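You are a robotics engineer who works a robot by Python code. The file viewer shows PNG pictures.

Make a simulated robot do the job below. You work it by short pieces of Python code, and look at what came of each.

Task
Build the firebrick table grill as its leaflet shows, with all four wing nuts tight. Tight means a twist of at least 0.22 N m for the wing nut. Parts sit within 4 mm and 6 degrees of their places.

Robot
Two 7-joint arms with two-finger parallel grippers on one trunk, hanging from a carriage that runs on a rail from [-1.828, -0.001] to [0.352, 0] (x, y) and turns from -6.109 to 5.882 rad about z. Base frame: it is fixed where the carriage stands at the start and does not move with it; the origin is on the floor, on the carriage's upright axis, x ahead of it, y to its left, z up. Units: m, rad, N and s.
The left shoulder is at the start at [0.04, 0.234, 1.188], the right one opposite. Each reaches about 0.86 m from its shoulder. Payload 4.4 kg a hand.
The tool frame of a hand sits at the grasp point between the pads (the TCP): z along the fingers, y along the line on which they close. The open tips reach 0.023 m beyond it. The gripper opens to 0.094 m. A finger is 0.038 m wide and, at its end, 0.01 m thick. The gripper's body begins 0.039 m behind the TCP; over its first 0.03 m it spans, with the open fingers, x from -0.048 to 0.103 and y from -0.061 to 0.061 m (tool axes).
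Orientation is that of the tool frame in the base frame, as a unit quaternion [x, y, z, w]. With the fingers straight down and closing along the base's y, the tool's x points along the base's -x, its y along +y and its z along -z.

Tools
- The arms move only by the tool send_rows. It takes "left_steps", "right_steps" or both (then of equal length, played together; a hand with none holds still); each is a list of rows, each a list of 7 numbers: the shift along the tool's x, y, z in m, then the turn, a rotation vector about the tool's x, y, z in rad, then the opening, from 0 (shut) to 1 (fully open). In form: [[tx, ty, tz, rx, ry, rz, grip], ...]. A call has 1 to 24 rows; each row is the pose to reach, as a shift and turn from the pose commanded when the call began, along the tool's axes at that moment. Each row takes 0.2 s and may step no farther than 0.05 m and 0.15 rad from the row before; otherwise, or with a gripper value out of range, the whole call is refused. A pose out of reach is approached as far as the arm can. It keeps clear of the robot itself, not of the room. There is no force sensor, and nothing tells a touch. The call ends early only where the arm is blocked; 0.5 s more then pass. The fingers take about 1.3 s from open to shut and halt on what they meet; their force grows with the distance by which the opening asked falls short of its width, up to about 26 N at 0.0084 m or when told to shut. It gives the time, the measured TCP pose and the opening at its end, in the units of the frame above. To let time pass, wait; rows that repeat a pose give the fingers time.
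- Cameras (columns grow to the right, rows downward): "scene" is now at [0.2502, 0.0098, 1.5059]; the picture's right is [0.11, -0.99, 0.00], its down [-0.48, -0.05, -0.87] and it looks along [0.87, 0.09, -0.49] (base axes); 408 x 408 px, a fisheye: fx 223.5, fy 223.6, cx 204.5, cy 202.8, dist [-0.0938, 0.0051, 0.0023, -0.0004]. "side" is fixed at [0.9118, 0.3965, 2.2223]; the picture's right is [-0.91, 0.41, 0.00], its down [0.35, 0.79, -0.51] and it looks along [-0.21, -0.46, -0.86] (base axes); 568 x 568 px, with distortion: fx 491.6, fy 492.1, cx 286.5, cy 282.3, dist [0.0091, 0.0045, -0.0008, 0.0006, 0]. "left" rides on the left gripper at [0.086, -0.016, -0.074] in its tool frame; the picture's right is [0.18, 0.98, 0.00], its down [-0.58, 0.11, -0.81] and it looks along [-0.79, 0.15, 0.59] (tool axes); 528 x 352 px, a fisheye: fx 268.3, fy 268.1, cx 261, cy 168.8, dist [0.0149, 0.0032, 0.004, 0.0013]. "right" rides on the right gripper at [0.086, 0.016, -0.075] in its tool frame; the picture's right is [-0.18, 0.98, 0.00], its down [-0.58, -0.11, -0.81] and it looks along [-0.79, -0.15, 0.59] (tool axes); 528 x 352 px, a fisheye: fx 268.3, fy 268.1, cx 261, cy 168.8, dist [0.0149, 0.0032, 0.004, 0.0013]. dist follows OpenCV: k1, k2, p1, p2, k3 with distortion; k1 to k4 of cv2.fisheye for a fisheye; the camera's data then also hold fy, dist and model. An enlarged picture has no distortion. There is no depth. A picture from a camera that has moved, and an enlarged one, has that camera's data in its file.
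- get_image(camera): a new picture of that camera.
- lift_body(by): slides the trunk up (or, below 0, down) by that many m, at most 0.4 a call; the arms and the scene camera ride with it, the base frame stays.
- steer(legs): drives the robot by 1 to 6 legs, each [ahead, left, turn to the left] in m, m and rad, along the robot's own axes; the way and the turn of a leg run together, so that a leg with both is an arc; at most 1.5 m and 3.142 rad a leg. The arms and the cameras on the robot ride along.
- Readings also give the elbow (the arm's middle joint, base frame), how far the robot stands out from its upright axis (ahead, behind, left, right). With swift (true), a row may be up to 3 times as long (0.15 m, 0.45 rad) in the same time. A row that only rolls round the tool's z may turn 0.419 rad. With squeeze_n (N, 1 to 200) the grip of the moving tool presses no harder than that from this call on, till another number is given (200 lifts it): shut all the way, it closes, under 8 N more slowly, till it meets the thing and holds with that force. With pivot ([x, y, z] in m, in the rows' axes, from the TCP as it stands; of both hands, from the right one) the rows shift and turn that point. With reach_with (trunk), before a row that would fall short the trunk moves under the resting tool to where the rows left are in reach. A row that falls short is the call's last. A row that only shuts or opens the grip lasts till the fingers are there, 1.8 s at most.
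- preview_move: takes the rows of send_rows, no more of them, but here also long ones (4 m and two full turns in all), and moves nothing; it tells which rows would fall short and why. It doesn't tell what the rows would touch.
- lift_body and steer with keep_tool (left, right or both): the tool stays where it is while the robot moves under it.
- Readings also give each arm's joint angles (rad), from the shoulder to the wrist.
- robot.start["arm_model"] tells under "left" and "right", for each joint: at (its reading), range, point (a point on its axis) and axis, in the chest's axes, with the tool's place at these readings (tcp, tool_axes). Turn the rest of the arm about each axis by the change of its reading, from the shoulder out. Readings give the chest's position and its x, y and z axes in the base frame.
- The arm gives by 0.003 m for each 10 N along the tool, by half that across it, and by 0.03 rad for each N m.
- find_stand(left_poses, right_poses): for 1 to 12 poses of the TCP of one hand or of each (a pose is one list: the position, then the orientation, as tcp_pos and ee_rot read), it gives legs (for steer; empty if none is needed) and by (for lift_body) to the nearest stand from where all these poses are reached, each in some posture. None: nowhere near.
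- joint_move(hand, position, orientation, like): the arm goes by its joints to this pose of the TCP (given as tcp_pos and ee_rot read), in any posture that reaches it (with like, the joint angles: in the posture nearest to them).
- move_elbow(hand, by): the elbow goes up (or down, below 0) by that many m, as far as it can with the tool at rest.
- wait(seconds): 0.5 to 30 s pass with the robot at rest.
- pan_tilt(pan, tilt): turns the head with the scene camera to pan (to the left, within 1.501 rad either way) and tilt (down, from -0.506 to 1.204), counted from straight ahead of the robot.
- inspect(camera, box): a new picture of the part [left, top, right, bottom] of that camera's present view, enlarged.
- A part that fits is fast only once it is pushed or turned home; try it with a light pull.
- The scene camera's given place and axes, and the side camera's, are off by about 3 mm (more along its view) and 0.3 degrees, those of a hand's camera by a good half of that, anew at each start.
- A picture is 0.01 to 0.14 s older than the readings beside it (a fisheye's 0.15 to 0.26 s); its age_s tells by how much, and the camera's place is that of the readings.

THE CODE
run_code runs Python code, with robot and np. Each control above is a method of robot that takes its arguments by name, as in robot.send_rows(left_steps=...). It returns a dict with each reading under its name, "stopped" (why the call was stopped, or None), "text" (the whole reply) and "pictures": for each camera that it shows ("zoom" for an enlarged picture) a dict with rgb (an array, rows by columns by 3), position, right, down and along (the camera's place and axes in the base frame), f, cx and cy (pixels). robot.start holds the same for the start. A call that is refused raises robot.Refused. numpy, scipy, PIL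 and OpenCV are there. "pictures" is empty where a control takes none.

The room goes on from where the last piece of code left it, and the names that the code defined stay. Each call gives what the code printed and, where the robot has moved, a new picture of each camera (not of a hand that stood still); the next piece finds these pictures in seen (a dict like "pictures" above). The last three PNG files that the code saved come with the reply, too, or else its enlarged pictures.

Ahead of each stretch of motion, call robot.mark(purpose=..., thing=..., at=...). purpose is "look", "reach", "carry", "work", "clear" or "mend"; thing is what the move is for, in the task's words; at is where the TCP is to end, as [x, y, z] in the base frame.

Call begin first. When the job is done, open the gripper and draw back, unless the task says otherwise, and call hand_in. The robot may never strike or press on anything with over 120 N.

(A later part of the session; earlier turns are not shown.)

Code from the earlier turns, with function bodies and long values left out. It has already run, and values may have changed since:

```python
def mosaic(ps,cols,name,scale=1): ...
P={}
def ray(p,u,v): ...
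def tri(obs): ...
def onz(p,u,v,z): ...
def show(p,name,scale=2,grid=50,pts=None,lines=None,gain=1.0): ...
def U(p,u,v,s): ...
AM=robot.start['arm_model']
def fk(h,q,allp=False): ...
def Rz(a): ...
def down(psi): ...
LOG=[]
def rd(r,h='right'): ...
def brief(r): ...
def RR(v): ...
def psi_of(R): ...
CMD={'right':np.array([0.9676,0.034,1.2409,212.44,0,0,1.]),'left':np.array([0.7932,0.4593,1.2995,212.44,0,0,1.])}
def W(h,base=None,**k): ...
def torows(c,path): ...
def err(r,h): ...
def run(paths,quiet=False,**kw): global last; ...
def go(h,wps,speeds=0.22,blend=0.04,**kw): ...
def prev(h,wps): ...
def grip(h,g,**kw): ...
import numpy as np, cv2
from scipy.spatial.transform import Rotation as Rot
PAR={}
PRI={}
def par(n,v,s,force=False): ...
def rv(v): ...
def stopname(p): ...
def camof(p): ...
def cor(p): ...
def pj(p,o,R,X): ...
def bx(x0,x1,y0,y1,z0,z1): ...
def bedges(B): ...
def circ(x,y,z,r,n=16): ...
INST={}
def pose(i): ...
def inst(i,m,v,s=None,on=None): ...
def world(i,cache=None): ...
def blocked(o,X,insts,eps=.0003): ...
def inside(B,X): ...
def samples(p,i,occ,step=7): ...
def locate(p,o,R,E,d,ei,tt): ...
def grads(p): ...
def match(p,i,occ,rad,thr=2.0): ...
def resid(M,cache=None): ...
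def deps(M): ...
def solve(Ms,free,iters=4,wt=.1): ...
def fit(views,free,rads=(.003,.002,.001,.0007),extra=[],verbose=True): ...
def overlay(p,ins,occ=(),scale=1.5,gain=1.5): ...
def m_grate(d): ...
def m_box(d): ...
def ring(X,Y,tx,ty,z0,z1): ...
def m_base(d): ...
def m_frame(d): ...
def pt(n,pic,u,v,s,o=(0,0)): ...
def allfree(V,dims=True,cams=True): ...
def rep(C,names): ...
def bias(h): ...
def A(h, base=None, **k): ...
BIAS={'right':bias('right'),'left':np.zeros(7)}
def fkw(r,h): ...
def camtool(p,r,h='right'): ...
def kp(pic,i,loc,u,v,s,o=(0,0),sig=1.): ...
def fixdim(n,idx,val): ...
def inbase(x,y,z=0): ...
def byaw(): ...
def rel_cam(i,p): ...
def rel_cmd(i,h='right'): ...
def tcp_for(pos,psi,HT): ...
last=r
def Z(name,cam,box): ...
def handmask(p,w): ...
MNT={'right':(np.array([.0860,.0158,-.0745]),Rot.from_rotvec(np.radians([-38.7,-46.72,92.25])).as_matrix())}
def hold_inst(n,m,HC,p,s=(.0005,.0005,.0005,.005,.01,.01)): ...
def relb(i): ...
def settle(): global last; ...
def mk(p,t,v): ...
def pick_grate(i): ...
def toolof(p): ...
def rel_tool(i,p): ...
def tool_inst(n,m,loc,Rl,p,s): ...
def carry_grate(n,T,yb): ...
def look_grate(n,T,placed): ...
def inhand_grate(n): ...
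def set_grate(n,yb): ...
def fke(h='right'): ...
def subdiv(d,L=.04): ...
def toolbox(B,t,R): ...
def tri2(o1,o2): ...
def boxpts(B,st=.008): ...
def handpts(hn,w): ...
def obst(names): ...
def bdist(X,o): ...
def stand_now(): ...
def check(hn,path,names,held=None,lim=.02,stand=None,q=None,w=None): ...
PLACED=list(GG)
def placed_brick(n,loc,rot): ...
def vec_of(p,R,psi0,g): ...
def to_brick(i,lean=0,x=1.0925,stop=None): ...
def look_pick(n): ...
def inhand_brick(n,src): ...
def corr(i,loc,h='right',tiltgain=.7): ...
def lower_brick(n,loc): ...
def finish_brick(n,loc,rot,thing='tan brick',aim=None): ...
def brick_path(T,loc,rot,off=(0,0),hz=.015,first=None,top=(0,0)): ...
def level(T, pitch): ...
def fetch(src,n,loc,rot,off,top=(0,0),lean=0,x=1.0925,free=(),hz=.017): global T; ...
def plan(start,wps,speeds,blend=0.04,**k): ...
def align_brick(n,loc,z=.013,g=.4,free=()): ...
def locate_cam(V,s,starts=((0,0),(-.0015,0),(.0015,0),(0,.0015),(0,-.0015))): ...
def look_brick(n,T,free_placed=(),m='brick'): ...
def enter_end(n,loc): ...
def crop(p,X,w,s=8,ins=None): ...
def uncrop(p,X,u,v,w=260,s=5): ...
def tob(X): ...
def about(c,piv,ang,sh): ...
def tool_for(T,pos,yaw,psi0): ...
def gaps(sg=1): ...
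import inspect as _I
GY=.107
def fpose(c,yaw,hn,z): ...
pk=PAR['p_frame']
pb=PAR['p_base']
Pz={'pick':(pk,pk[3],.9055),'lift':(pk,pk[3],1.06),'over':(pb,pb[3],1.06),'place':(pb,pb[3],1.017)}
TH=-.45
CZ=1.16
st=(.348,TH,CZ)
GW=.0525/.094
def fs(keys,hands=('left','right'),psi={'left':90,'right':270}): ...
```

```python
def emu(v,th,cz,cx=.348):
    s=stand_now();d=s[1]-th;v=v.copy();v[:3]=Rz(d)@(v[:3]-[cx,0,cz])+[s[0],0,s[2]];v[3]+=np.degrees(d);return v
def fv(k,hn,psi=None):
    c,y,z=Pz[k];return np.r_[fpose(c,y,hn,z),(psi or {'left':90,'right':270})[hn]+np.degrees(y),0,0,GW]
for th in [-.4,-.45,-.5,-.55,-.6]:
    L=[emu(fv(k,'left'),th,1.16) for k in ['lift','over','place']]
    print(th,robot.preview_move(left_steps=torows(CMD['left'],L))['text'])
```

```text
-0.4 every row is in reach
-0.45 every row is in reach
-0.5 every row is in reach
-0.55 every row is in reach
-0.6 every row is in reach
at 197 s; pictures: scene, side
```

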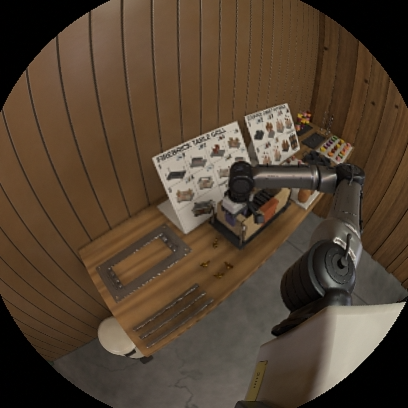

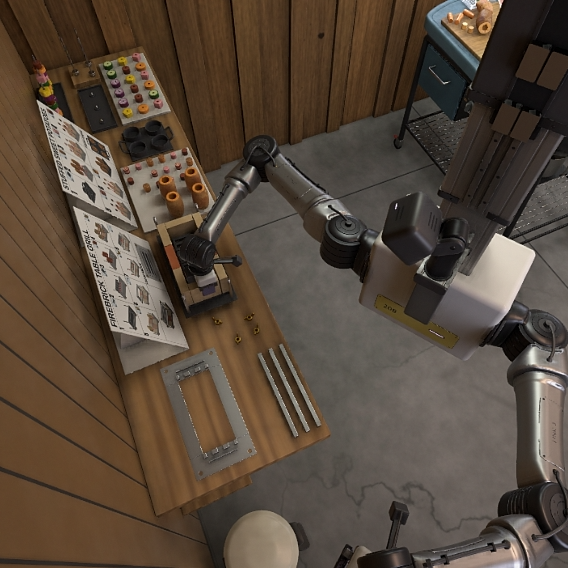

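```python
for th in [-.3,-.35,-.4,-.43,-.46,-.5]:
    ks=['lift','pick','lift','over','place']
    L=[emu(fv(k,'left'),th,1.16) for k in ks];R_=[emu(fv(k,'right'),th,1.16) for k in ks]
    # right: first up and in, so that the long way round is taken near the body
    R_=[W('right',z=1.15,psi=250)]+R_;L=[L[0]]+L
    try: print(th,robot.preview_move(left_steps=torows(CMD['left'],L),right_steps=torows(CMD['right'],R_))['text'])
    except robot.Refused as e: print(th,'refused',e)
```

```text
-0.3 left hand would fall short: row 5, 6 (row 5: joint 2 at its end (1 is at the shoulder); short by 0.031 m and 0.0 rad; no clear posture reaches the last pose from here; it does with the tool turned by [0.035, -0.524, 0.0] rad about the base axes; with reach_with the robot looks for a place from which the rows are in reach)
-0.35 left hand would fall short: row 5, 6 (row 5: joint 2 at its end (1 is at the shoulder); short by 0.01 m and 0.0 rad; no clear posture reaches the last pose from here; it does with the tool turned by [0.052, -0.524, 0.0] rad about the base axes; with reach_with the robot looks for a place from which the rows are in reach)
-0.4 every row is in reach
-0.43 every row is in reach
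-0.46 every row is in reach
-0.5 every row is in reach
at 197 s; pictures: scene, side
```

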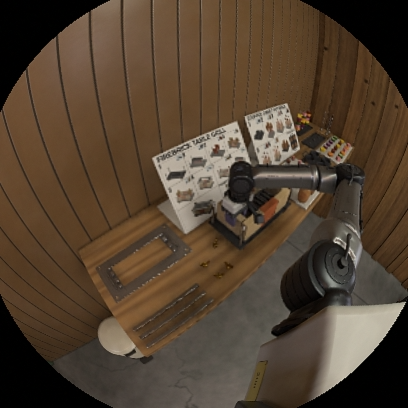

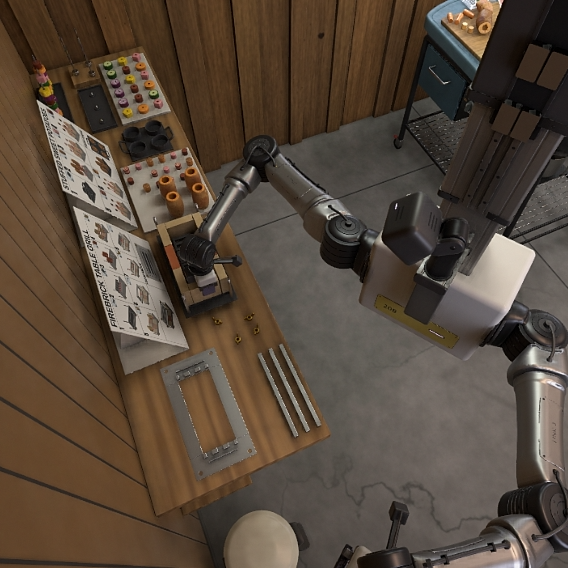

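```python
TH=-.46;CZ=1.16;DZ=stand_now()[2]-CZ
vr=fv('pick','right');vr[2]=.96+DZ;vr=vr-BIAS['right']
vl=fv('pick','left');vl[2]=.96;vl=emu(vl,TH,CZ)
pr=plan(CMD['right'],[W('right',z=1.085,tx=.16,ty=0),vr],[.12,.25],.03)
pl=plan(CMD['left'],[vl],.2)
def same(a,b):
    n=max(len(a),len(b));f=lambda p,s:np.stack([np.interp(np.arange(1,n+1)/n,np.arange(len(p)+1)/len(p),np.r_[s[j],p[:,j]]) for j in range(7)],1)
    return f(a,CMD['left']),f(b,CMD['right'])
pl,pr=same(pl,pr)
print(vl,vr)
check('right',pr,['base','frame']+PLACED,lim=.03);check('left',pl,['frame'],lim=.05)
print(robot.preview_move(left_steps=torows(CMD['left'],pl),right_steps=torows(CMD['right'],pr))['text'])
print(np.round(pr[:8],3))
```

```text
[  0.6153   0.5515   1.0508 148.8148   0.       0.       0.5585] [  0.9583  -0.1566   1.0508 270.3464   0.16     0.       0.5585]
ikerr 0.000 q [ 1.72  1.39 -1.85  1.93  1.55 -1.44 -0.47] n 17 ['fing-B3 21@0', 'fing-B1 6@0']
ikerr 0.000 q [ 1.32  0.98 -1.34  1.78  1.44 -1.62 -0.33] n 17 []
every row is in reach
[[  0.831  -0.369   0.997 179.63   -0.269  -0.817   0.404]
 [  0.831  -0.369   1.02  179.63   -0.158  -0.605   0.404]
 [  0.831  -0.369   1.044 179.63   -0.041  -0.383   0.404]
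 [  0.832  -0.367   1.069 180.49    0.084  -0.144   0.406]
 [  0.843  -0.35    1.081 187.878   0.158  -0.005   0.418]
 [  0.854  -0.331   1.079 195.641   0.16    0.      0.431]
 [  0.865  -0.313   1.076 203.416   0.16    0.      0.445]
 [  0.875  -0.295   1.073 211.191   0.16    0.      0.458]]
at 197 s; pictures: scene, side
```

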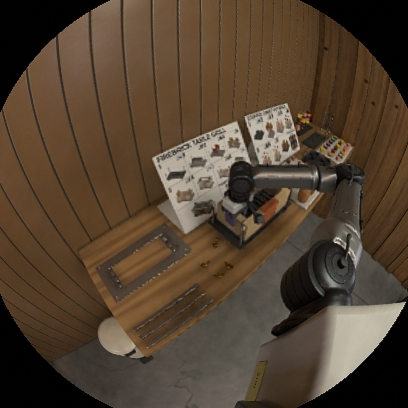

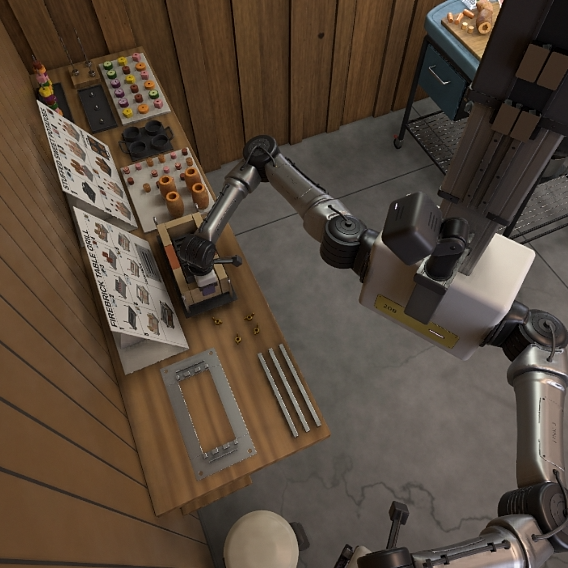

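```python
mk('reach','top frame',fv('pick','right'))
run({'left':pl,'right':pr})
r=robot.steer(legs=[[0,0,TH-stand_now()[1]]],keep_tool='right');LOG.append(r);last=r;print(r['text'])
```

```text
t=200.8 n=17 left cmd [  0.6153   0.5515   1.0508 148.8148   0.       0.       0.5585] err mm [-0.1  2.4  1.8] deg [-0.03 -0.11 -0.14] w 0.0531 q [1.489, 0.991, -1.567, 1.773, 1.515, -1.515, -0.328] el [0.2895, 0.5942, 1.2324] chest 1.2518
t=200.8 n=17 right cmd [  0.9583  -0.1566   1.0508 270.3464   0.16     0.       0.5585] err mm [-1.  -0.  -1.3] deg [-0.08  0.24  0.06] w 0.052 q [1.648, 1.389, -1.775, 1.922, 1.545, -1.445, -0.48] el [0.7834, -0.4302, 1.2549] chest 1.2518
clock: 209.3
left_tcp_pos: [0.9562, 0.078, 1.0519]
left_ee_rot: [0.695, 0.719, -0.001, 0.0]
left_width: 0.0531
left_joint angles: [1.496, 0.991, -1.576, 1.773, 1.517, -1.511, -0.328]
left_elbow: [0.8131, 0.3671, 1.2353]
right_tcp_pos: [0.961, -0.1371, 1.0499]
right_ee_rot: [0.72, -0.694, -0.001, -0.001]
right_width: 0.052
right_joint angles: [1.545, -0.26, -1.696, 0.656, 1.651, -1.478, -1.122]
right_elbow: [0.6597, -0.2632, 1.2396]
trunk travel left (down, up): [-0.389, 0.381]
robot x, y, heading: [0.3482, -0.0012, -0.43]
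stands out: [0.672, 0.094, 0.601, 0.304]
chest position: [0.3459, -0.0002, 1.2518]
chest axes: [[0.9103, -0.4139, 0.0], [0.4139, 0.9103, 0.0], [0.0, 0.0, 1.0]]
head pan, tilt: [-1.3, 0.801]
at 209 s; pictures: scene, right, left, side
```

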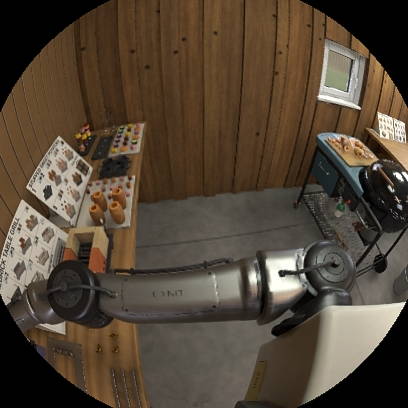

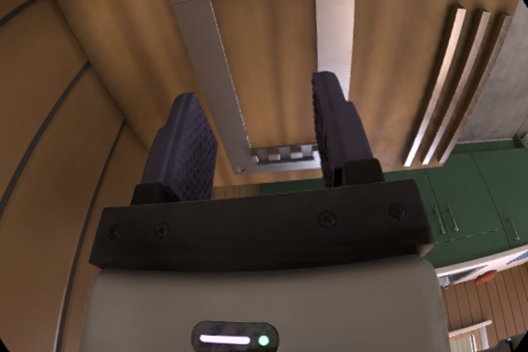

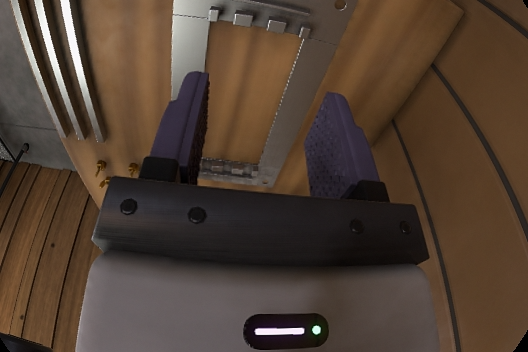

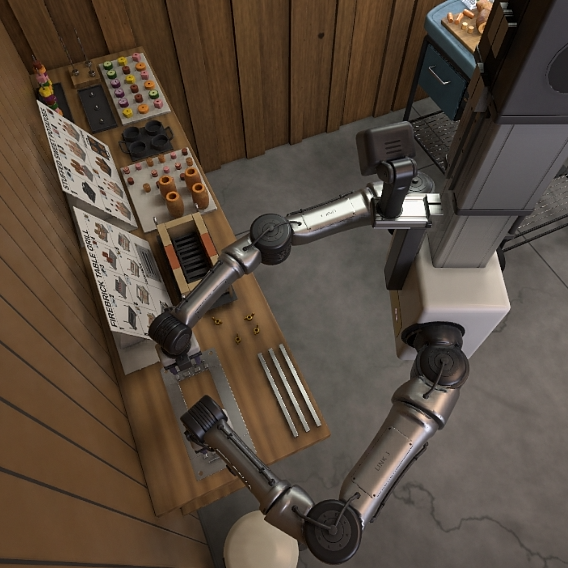

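```python
r=robot.lift_body(by=-.092);LOG.append(r);last=r
r=robot.pan_tilt(pan=0.0,tilt=.8);LOG.append(r);last=r;print(r['text'])
for hn,ps in [('left',90),('right',270)]:
    p,R=rd(last,hn);a,b=fkw(last,hn);print(hn,np.round(vec_of(p,R,ps,GW),4),np.round(vec_of(a,b,ps,GW),4))
```

```text
clock: 212.9
left_tcp_pos: [0.9563, 0.0781, 0.9606]
left_ee_rot: [0.695, 0.719, -0.001, 0.0]
left_width: 0.0531
left_joint angles: [1.497, 0.991, -1.578, 1.772, 1.518, -1.51, -0.328]
left_elbow: [0.809, 0.3724, 1.1432]
right_tcp_pos: [0.96, -0.1373, 0.9583]
right_ee_rot: [0.72, -0.694, 0.0, -0.001]
right_width: 0.052
right_joint angles: [1.546, -0.258, -1.7, 0.658, 1.656, -1.475, -1.121]
right_elbow: [0.6593, -0.2622, 1.1488]
trunk travel left (down, up): [-0.297, 0.473]
robot x, y, heading: [0.3482, -0.0011, -0.43]
stands out: [0.672, 0.094, 0.601, 0.304]
chest position: [0.3459, -0.0009, 1.1618]
chest axes: [[0.9103, -0.4139, 0.0], [0.4139, 0.9103, 0.0], [0.0, 0.0, 1.0]]
head pan, tilt: [0.0, 0.801]
left [ 0.9563  0.0781  0.9606 91.9448 -0.0824  0.0796  0.5585] [ 0.9559  0.077   0.9616 91.9094 -0.0868 -0.0025  0.5585]
right [  0.96    -0.1373   0.9583 272.1068   0.0825  -0.0795   0.5585] [  0.9608  -0.1383   0.959  272.116    0.1741  -0.0335   0.5585]
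at 213 s; pictures: scene, right, left, side
```

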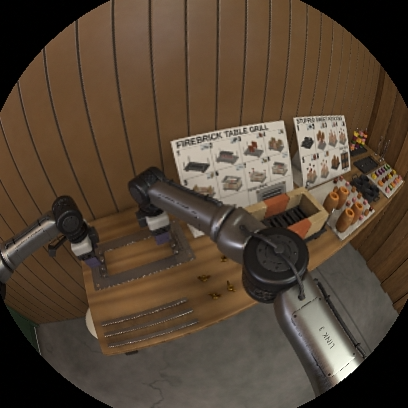

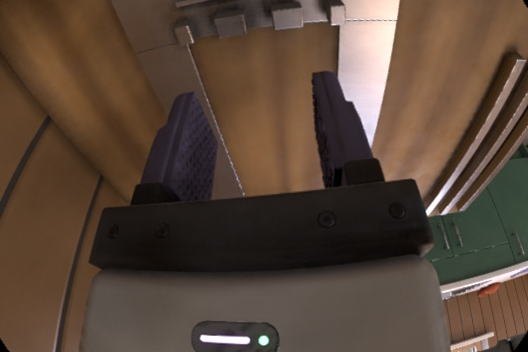

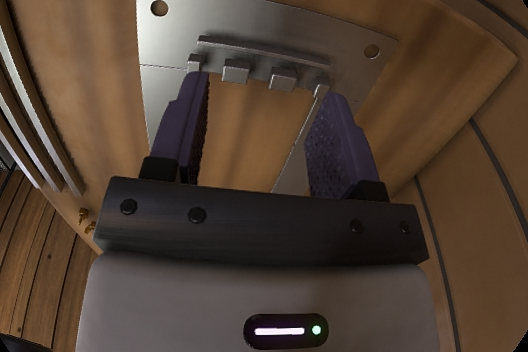

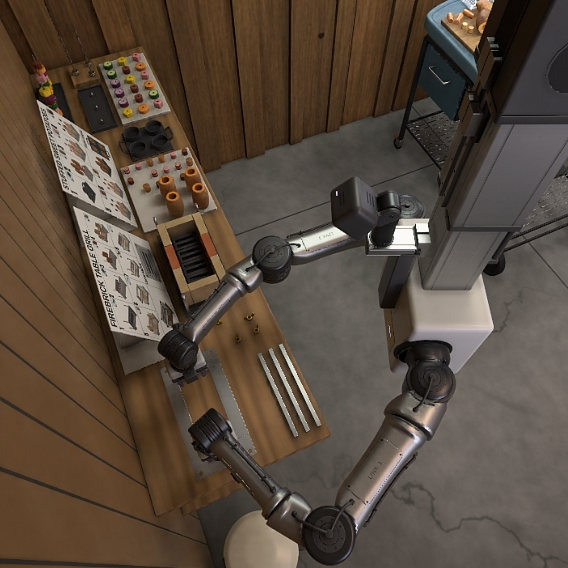

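```python
CMD['left']=np.array([.9561,.0775,.9607,91.92,-.05,.02,GW]);CMD['right']=np.array([.9606,-.138,.959,272.11,.13,-.05,GW])
BIAS['right'][:]=0
Z('Rf','right',[100,20,430,260]);Z('Lf','left',[98,20,428,260])
Z('Rw','right',[140,0,400,173]);Z('Lw','left',[130,0,400,180])
print(PAR['cam_right'],PAR['cam_left'],MNT)
def tpts(p,X):
    t,R=toolof(p);return np.array(X)@R.T+t
def ov_hand(p,w,scale=1.5):
    B=[bx(-.027,.027,-.05,.05,-.065,-.0395)]+[bx(-.014,.014,s*w/2,s*(w/2+.01),0,.023) for s in (-1,1)]
    E=bedges(B);return show(cor(p),None,scale,lines=[tpts(p,e) for e in E],gain=2)
mosaic([ov_hand(P['Rf'],.052),ov_hand(P['Lf'],.053),overlay(P['Rw'],['frame']),overlay(P['Lw'],['frame'])],2,'a.png')
```

```text
[0.0003 0.0005 0.     0.0003 0.0015 0.0017] [0. 0. 0. 0. 0. 0.] {'right': (array([ 0.086 ,  0.0158, -0.0745]), array([[-0.183 , -0.583 , -0.7916],
       [ 0.9831, -0.1072, -0.1483],
       [ 0.0016, -0.8053,  0.5928]])), 'left': (array([ 0.086 , -0.0158, -0.0742]), array([[ 0.1849, -0.5827, -0.7914],
       [ 0.9828,  0.1099,  0.1488],
       [ 0.0002, -0.8052,  0.593 ]]))}
at 213 s; pictures: a.png
```

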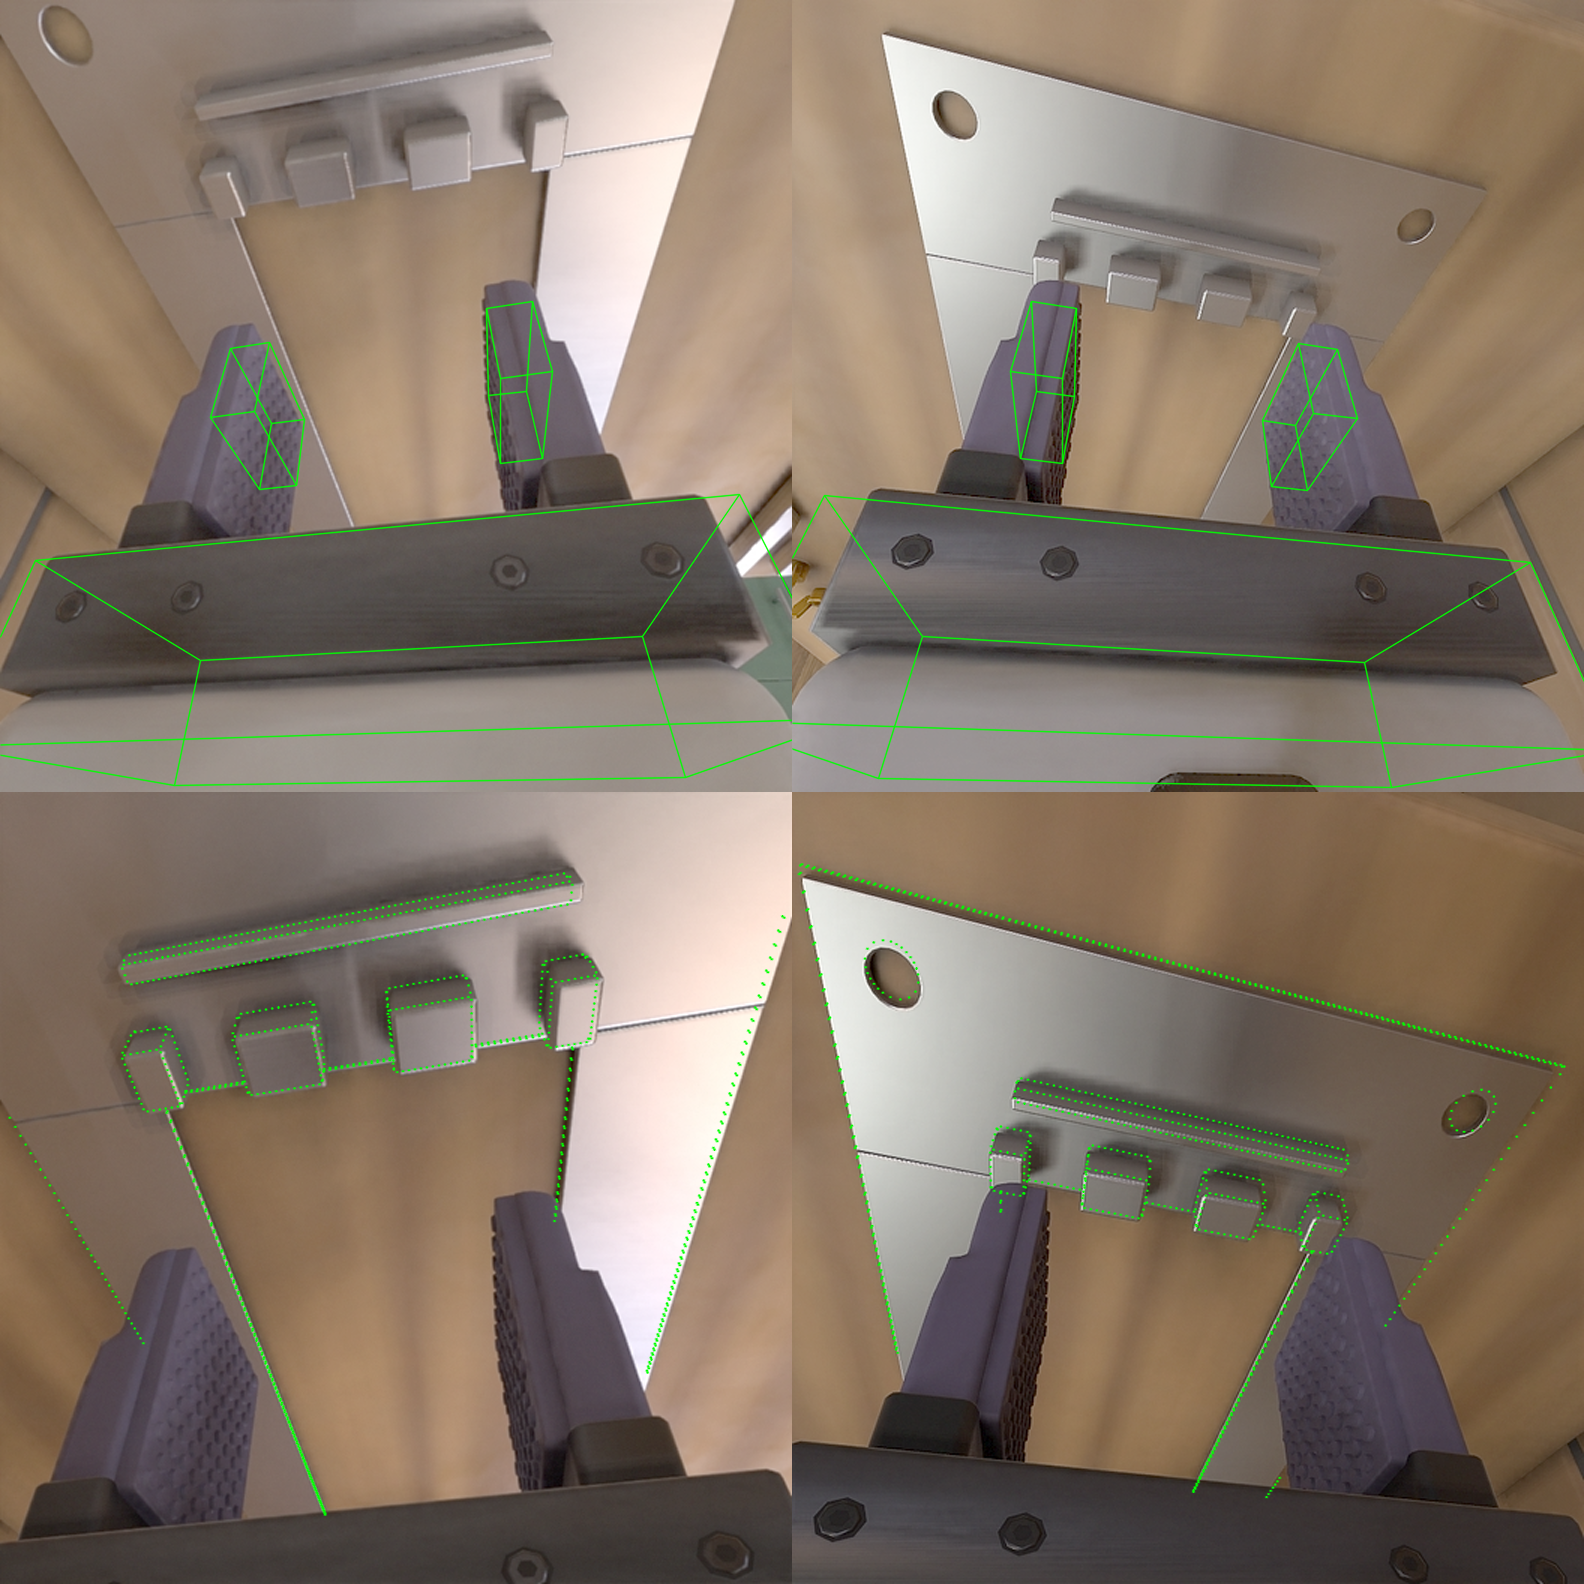

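```python
def ontool(p,u,v,ax,val,s=1.5):
    t,R=toolof(p);o,d=ray(*U(cor(p),u,v,s));o=R.T@(o-t);d=R.T@d;return o+d*(val-o[ax])/d[ax]
for nm,pts in [('Rf',[(70,607),(187,597),(509,571),(661,560)]),('Lf',[(120,551),(267,563),(579,587),(691,598)])]:
    print(nm,[np.round(ontool(P[nm],u,v,0,.027)*1e3,1).tolist() for u,v in pts])
print(PRI['d_frame'],PRI['p_frame'],INST['frame'],PAR['ztab'])
Z('Lh1','left',[135,0,185,40]);Z('Lh2','left',[345,25,405,70]);Z('Lh3','left',[185,30,265,95]);Z('Rh1','right',[260,0,360,50])
mosaic([show(P[k],None,1.5,gain=1.8) for k in ['Lh1','Lh2','Lh3','Rh1']],2,'a.png')
```

```text
Rf [[27.0, -40.4, -47.7], [27.0, -22.5, -47.6], [27.0, 20.7, -47.4], [27.0, 38.4, -47.5]]
Lf [[27.0, -37.7, -46.0], [27.0, -20.4, -46.0], [27.0, 22.0, -45.8], [27.0, 39.2, -46.1]]
(array([0.083 , 0.165 , 0.002 , 0.045 , 0.109 , 0.068 , 0.1515, 0.006 , 0.111 , 0.122 , 0.01  , 0.0075, 0.024 , 0.039 , 0.047 , 0.131 , 0.135 , 0.042 , 0.008 ]), array([0.0015, 0.0015, 0.0015, 0.0015, 0.0015, 0.0015, 0.0015, 0.0015, 0.0015, 0.0015, 0.0015, 0.0015, 0.0015, 0.0015, 0.0015, 0.0015, 0.0015, 0.0015, 0.0015])) (array([ 0.9594, -0.0499,  0.    ,  0.    ,  0.    ,  0.    ]), array([0.01, 0.01, 0.  , 0.05, 0.  , 0.  ])) {'m': 'frame', 'on': 'ztab'} [0.88]
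at 213 s; pictures: a.png
```

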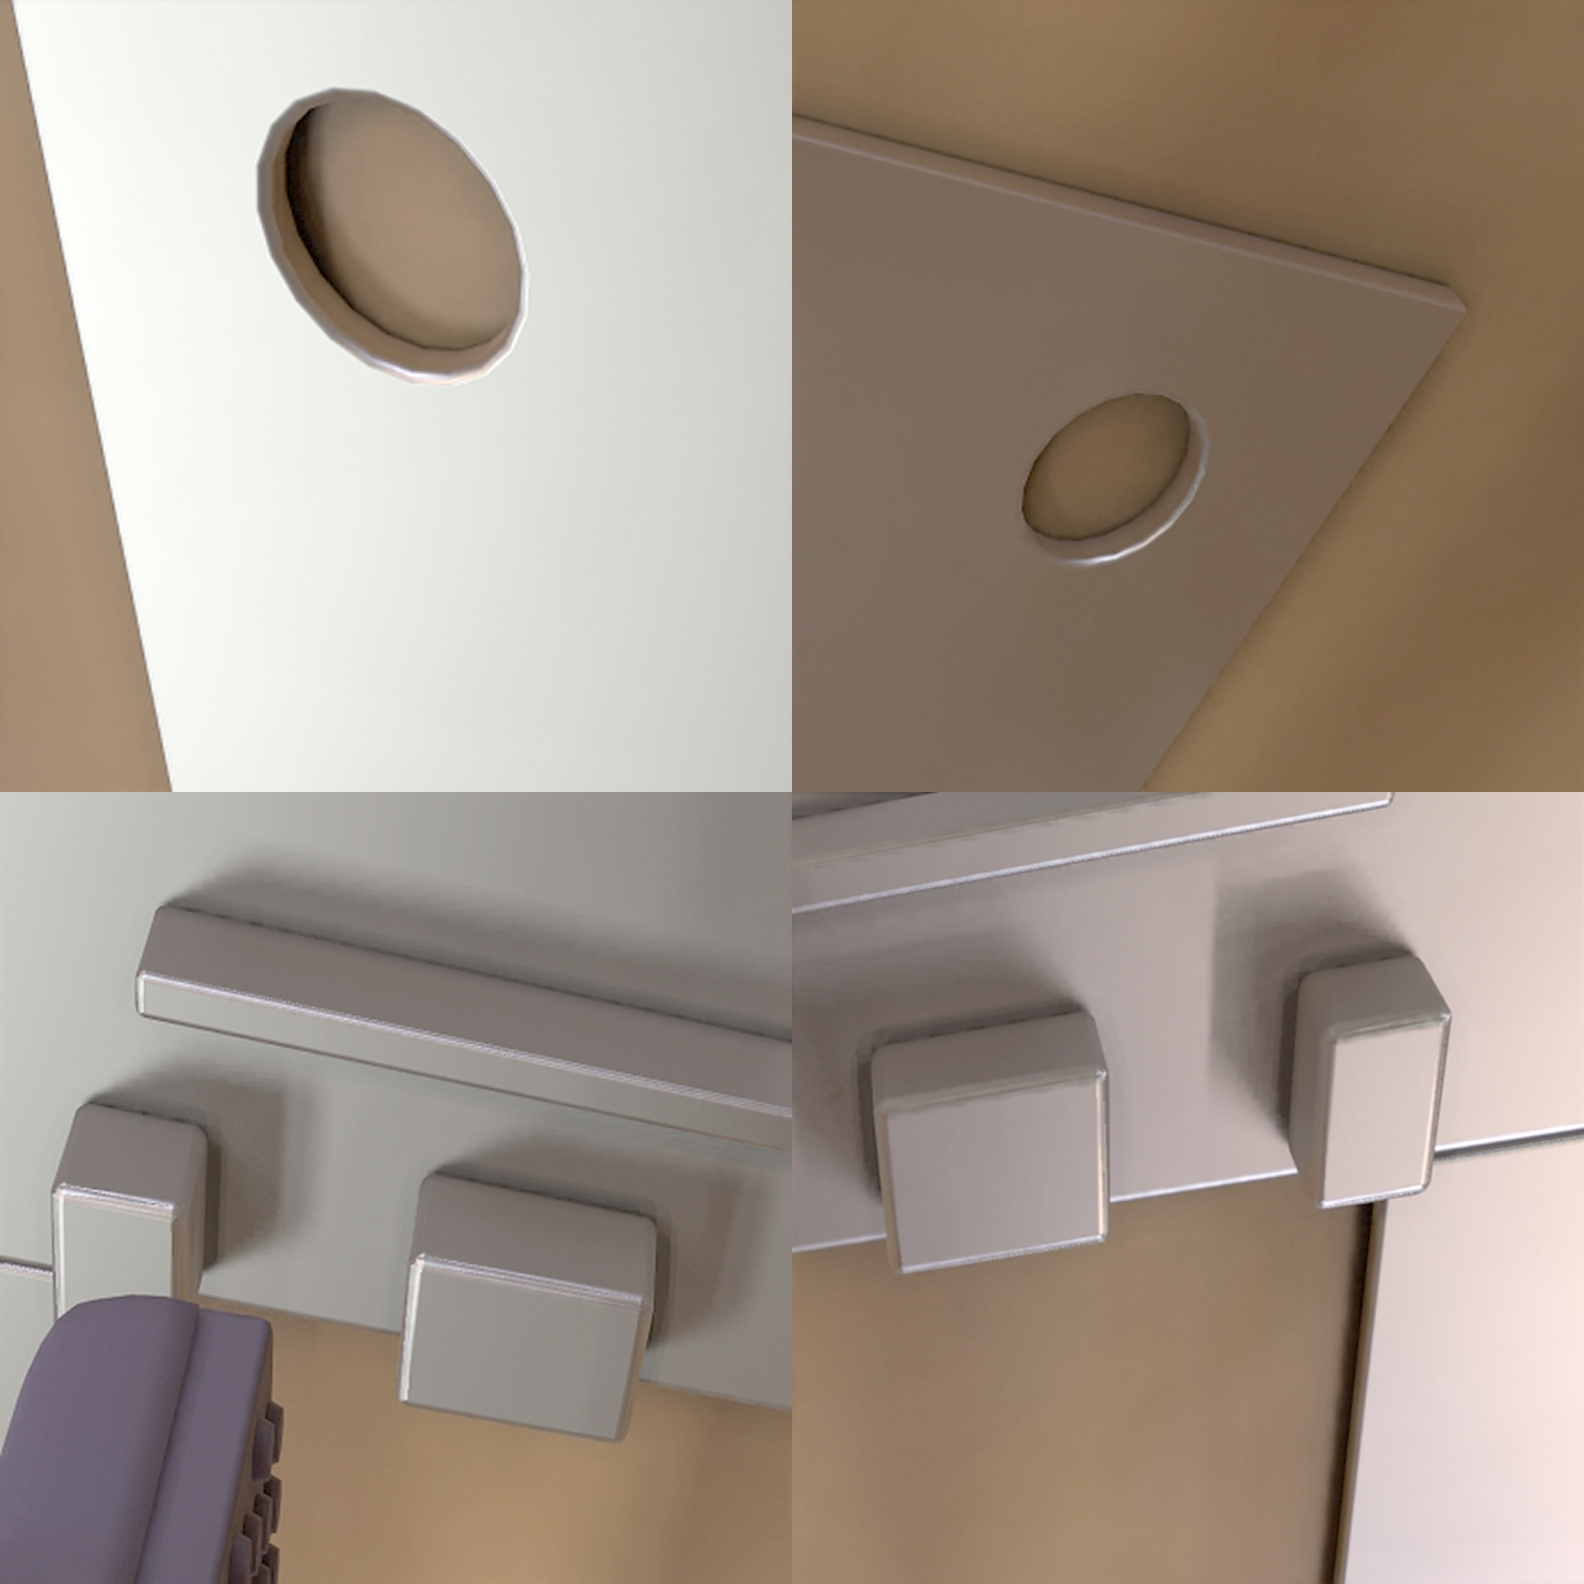

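```python
OFF={'right':np.array([0,-.001,0]),'left':np.array([-.0015,.0012,.002])}
def toolT(p):
    t,R=toolof(p);return t+R@OFF[p['cam']],R
PAR['d_frame'][2]=.002;PAR['d_frame'][10]=.012;PAR['d_frame'][18]=.008
a,b=PRI['d_frame'];a[2]=.002;b[2]=.0001
Z('Fs','side',[150,340,290,480]);Z('Fe','scene',[80,215,200,300])
sR,sL=stopname(P['Rw']),stopname(P['Lw'])
for s in (sR,sL): PRI[s]=(np.zeros(6),np.array([.0015]*3+[.003]*3))
VR=[(P[k],['frame'],[]) for k in ['Rw','Rf','Rh1']];VL=[(P[k],['frame'],[]) for k in ['Lw','Lf','Lh1','Lh2','Lh3']]
fit(VR,[sR],rads=(.002,.0015,.001));fit(VL,[sL],rads=(.002,.0015,.001))
Ms,C=fit(VR+VL+[(P['fr'],['frame'],[])],[sR,sL,'d_frame','p_frame'],rads=(.0012,.001,.0006,.0005))
rep(C,[sR,sL,'d_frame','p_frame'])
for hn,k in [('right','Rw'),('left','Lw')]:
    t,R=toolT(P[k]);print(hn,np.round(vec_of(t,R,CMD[hn][3],0),4),'fk',np.round(fkw(last,hn)[0],4))
mosaic([overlay(P[k],['frame']) for k in ['Rw','Lw','Rh1','Lh3']],2,'a.png')
```

```text
Rw:frame 458/495 1.0; Rf:frame 373/396 0.9; Rh1:frame 361/398 1.4;
Lw:frame 437/503 0.8; Lf:frame 336/399 0.6; Lh1:frame 84/84 1.3; Lh2:frame 188/191 0.4; Lh3:frame 427/471 1.2;
Rw:frame 431/495 0.5; Rf:frame 353/400 0.4; Rh1:frame 354/389 0.4; Lw:frame 391/504 0.4; Lf:frame 340/402 0.5; Lh1:frame 88/88 0.7; Lh2:frame 189/191 0.4; Lh3:frame 415/466 0.3; fr:frame 876/915 0.2;
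st_right_0.9483_-0.2237_1.0324 [-0.5  0.1 -0.  -1.  -0.3 -1.6] +- [0.4 0.4 0.2 2.2 1.5 1.6]
st_left_0.9369_0.1624_1.0340 [ 0.5  0.6 -3.1 -0.2  0.4  1.5] +- [0.4 0.4 0.3 2.2 1.8 1.4]
d_frame [ 83.  165.2   1.9  46.3 108.4  68.1 151.3   5.5 109.9 121.6  11.6   7.3  23.6  38.7  46.9 133.1 135.7  42.1  10. ] +- [0.1 0.1 0.1 0.1 0.1 0.1 0.1 0.1 0.2 0.1 0.2 0.1 0.1 0.1 0.1 0.1 0.1 0.2 0.2]
p_frame [958.2 -49.4   0.    0.9   0.    0. ] +- [0.1 0.1 0.  0.6 0.  0. ]
right [  0.9621  -0.1365   0.9588 272.1191   0.237    0.1051   0.    ] fk [ 0.9608 -0.1383  0.959 ]
left [ 0.9571  0.0774  0.9605 91.9035 -0.2489 -0.1742  0.    ] fk [0.9559 0.077  0.9616]
at 213 s; pictures: a.png
```

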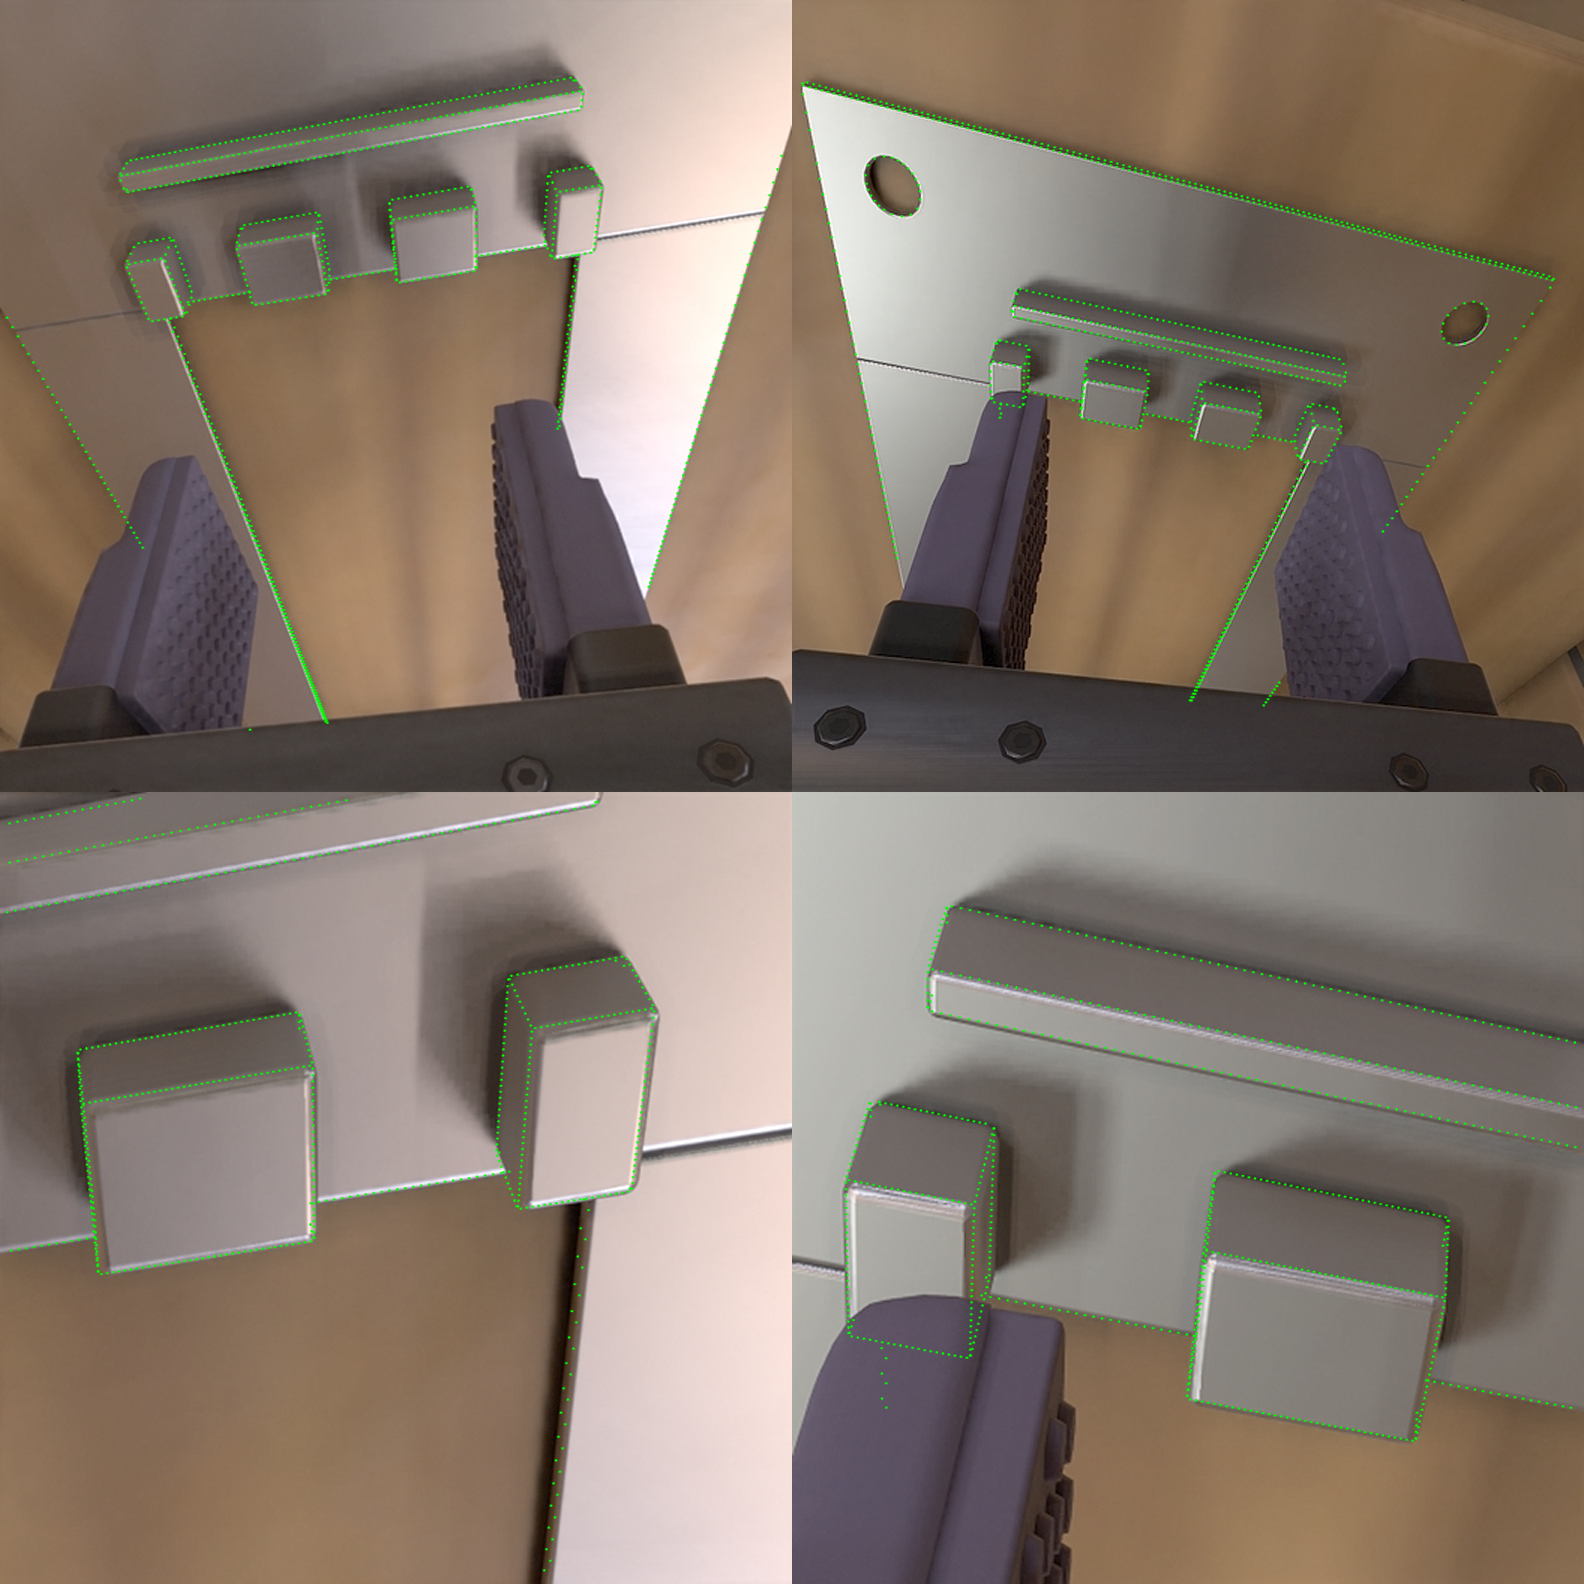

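```python
GY=.110;HN=['left','right']
def both(wl,wr,speeds=.1,blend=.02,**kw):
    a,b=same(plan(CMD['left'],wl,speeds,blend),plan(CMD['right'],wr,speeds,blend))
    return run({'left':a,'right':b},**kw)
def want(hn,z):
    t,R=pose('frame');s=1 if hn=='left' else -1
    p=t+R@[0,s*GY,0];return np.r_[p[:2],z,(90 if hn=='left' else 270)+np.degrees(PAR['p_frame'][3]),0,0]
def tocmd(hn,pic,w,tg=.5):
    m=vec_of(*toolT(pic),CMD[hn][3],0)[:6];d=w-m;d[4:6]*=tg;v=CMD[hn].copy();v[:6]+=d;return v
vl=tocmd('left',P['Lw'],want('left',.9195));vr=tocmd('right',P['Rw'],want('right',.9195));vl[6]=vr[6]=.548
print(vl,vr)
print(robot.preview_move(left_steps=torows(CMD['left'],[vl,W('left',vl,dz=-.015)]),right_steps=torows(CMD['right'],[vr,W('right',vr,dz=-.015)]))['text'])
check('right',[vr,W('right',vr,dz=-.014)],['base'],lim=.04)
mk('reach','top frame',W('right',vr,z=.906))
both([W('left',vl,dz=.012),vl],[W('right',vr,dz=.012),vr],[.08,.04],.008)
settle();print(fke('left'),fke('right'))
def look_frame(free=False,n='frame',others=()):
    Z('Rw','right',[140,0,400,173]);Z('Rf','right',[100,20,430,260]);Z('Lw','left',[130,0,400,180]);Z('Lf','left',[98,20,428,260])
    sR,sL=stopname(P['Rw']),stopname(P['Lw'])
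    for s in (sR,sL): PRI[s]=(np.zeros(6),np.array([.0015]*3+[.002]*3))
    par(sL)[2]=-.0025
    for s,ks in [(sR,['Rw','Rf']),(sL,['Lw','Lf'])]:
        fit([(P[k],[n],[]) for k in ks],[s],rads=(.002,.0015,.001,.0006))
    for hn,k in [('left','Lw'),('right','Rw')]:
        m=vec_of(*toolT(P[k]),CMD[hn][3],0)[:6];w=want(hn,0);print(hn,'off mm',np.round((m-w)[:3]*1e3,1),'deg',np.round((m-w)[3:],2),'true-cmd',np.round((m[:3]-CMD[hn][:3])*1e3,1),'fk-cmd',fke(hn))
    mosaic([overlay(P[k],[n]) for k in ['Lw','Rw','Lf','Rf']],2,'a.png')
```

```text
[ 0.9571  0.0607  0.9197 90.0677  0.0745  0.1071  0.548 ] [  0.9567  -0.1609   0.9197 270.0421   0.0115  -0.1025   0.548 ]
every row is in reach
ikerr 0.000 q [ 1.47 -0.21 -1.74  0.68  1.62 -1.4  -1.1 ] n 2 ['cam-leaf 24@1', 'fing-table 3@1']
t=214.4 n=5 left cmd [ 0.9571  0.0607  0.9197 90.0677  0.0745  0.1071  0.548 ] err mm [ 1.4 -0.6 -1.2] deg [-0.07  0.06 -0.07] w 0.052 q [1.428, 0.937, -1.595, 1.73, 1.466, -1.445, -0.342] el [0.8187, 0.3529, 1.123] chest 1.1618
t=214.4 n=5 right cmd [  0.9567  -0.1609   0.9197 270.0421   0.0115  -0.1025   0.548 ] err mm [ 0.9  1.2 -0.8] deg [0.15 0.1  0.28] w 0.052 q [1.485, -0.213, -1.712, 0.684, 1.616, -1.426, -1.105] el [0.6554, -0.2809, 1.1245] chest 1.1618
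[-0.2 -1.8  0.8] [ 0.8  0.5 -0.2]
at 215 s; pictures: scene, right, left, side
```

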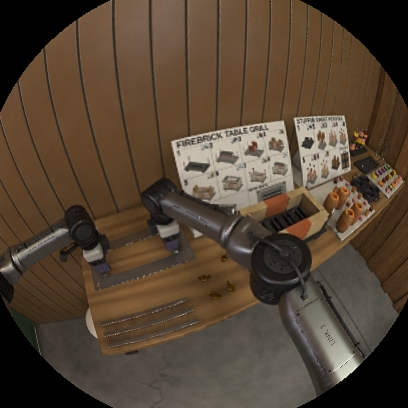

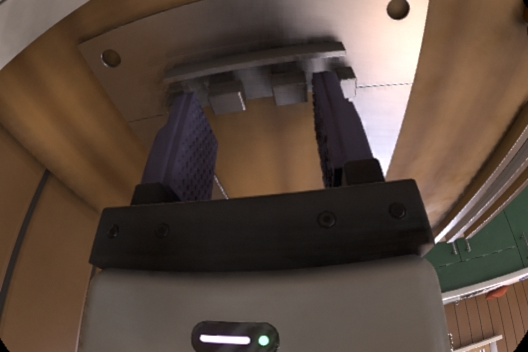

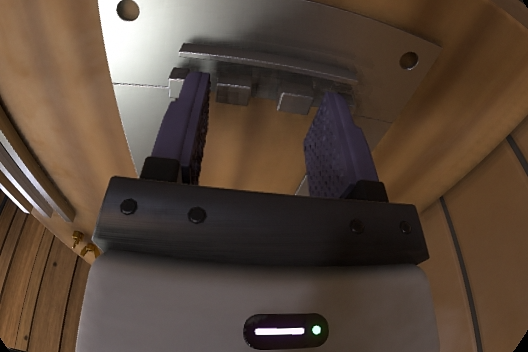

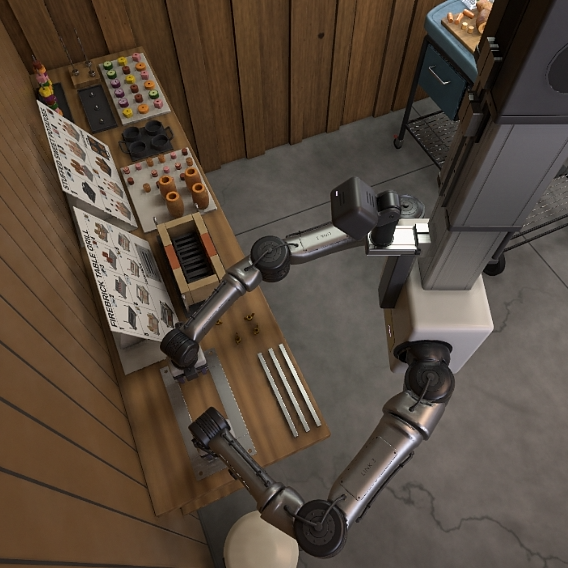

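```python
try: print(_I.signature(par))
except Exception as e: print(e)
def look_frame(n='frame'):
    Z('Rw','right',[140,0,400,173]);Z('Rf','right',[100,20,430,260]);Z('Lw','left',[130,0,400,180]);Z('Lf','left',[98,20,428,260])
    sR,sL=stopname(P['Rw']),stopname(P['Lw']);cor(P['Rw']);cor(P['Lw'])
    for s in (sR,sL): PRI[s]=(np.zeros(6),np.array([.0015]*3+[.002]*3))
    PAR[sL][2]=-.0025
    for s,ks in [(sR,['Rw','Rf']),(sL,['Lw','Lf'])]:
        fit([(P[k],[n],[]) for k in ks],[s],rads=(.002,.0015,.001,.0006))
    for hn,k in [('left','Lw'),('right','Rw')]:
        m=vec_of(*toolT(P[k]),CMD[hn][3],0)[:6];w=want(hn,0);print(hn,'off mm',np.round((m-w)[:3]*1e3,1),'deg',np.round((m-w)[3:],2),'true-cmd',np.round((m[:3]-CMD[hn][:3])*1e3,1),'fk-cmd',fke(hn))
    mosaic([overlay(P[k],[n]) for k in ['Lw','Rw','Lf','Rf']],2,'a.png')
look_frame()
```

```text
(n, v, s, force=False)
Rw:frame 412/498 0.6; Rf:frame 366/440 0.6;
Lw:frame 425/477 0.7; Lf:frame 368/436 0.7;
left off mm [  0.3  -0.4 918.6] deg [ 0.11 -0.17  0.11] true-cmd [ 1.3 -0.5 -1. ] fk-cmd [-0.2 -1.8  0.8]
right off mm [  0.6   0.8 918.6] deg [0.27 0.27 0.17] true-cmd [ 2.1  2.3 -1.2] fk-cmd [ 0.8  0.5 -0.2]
at 215 s; pictures: a.png
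```

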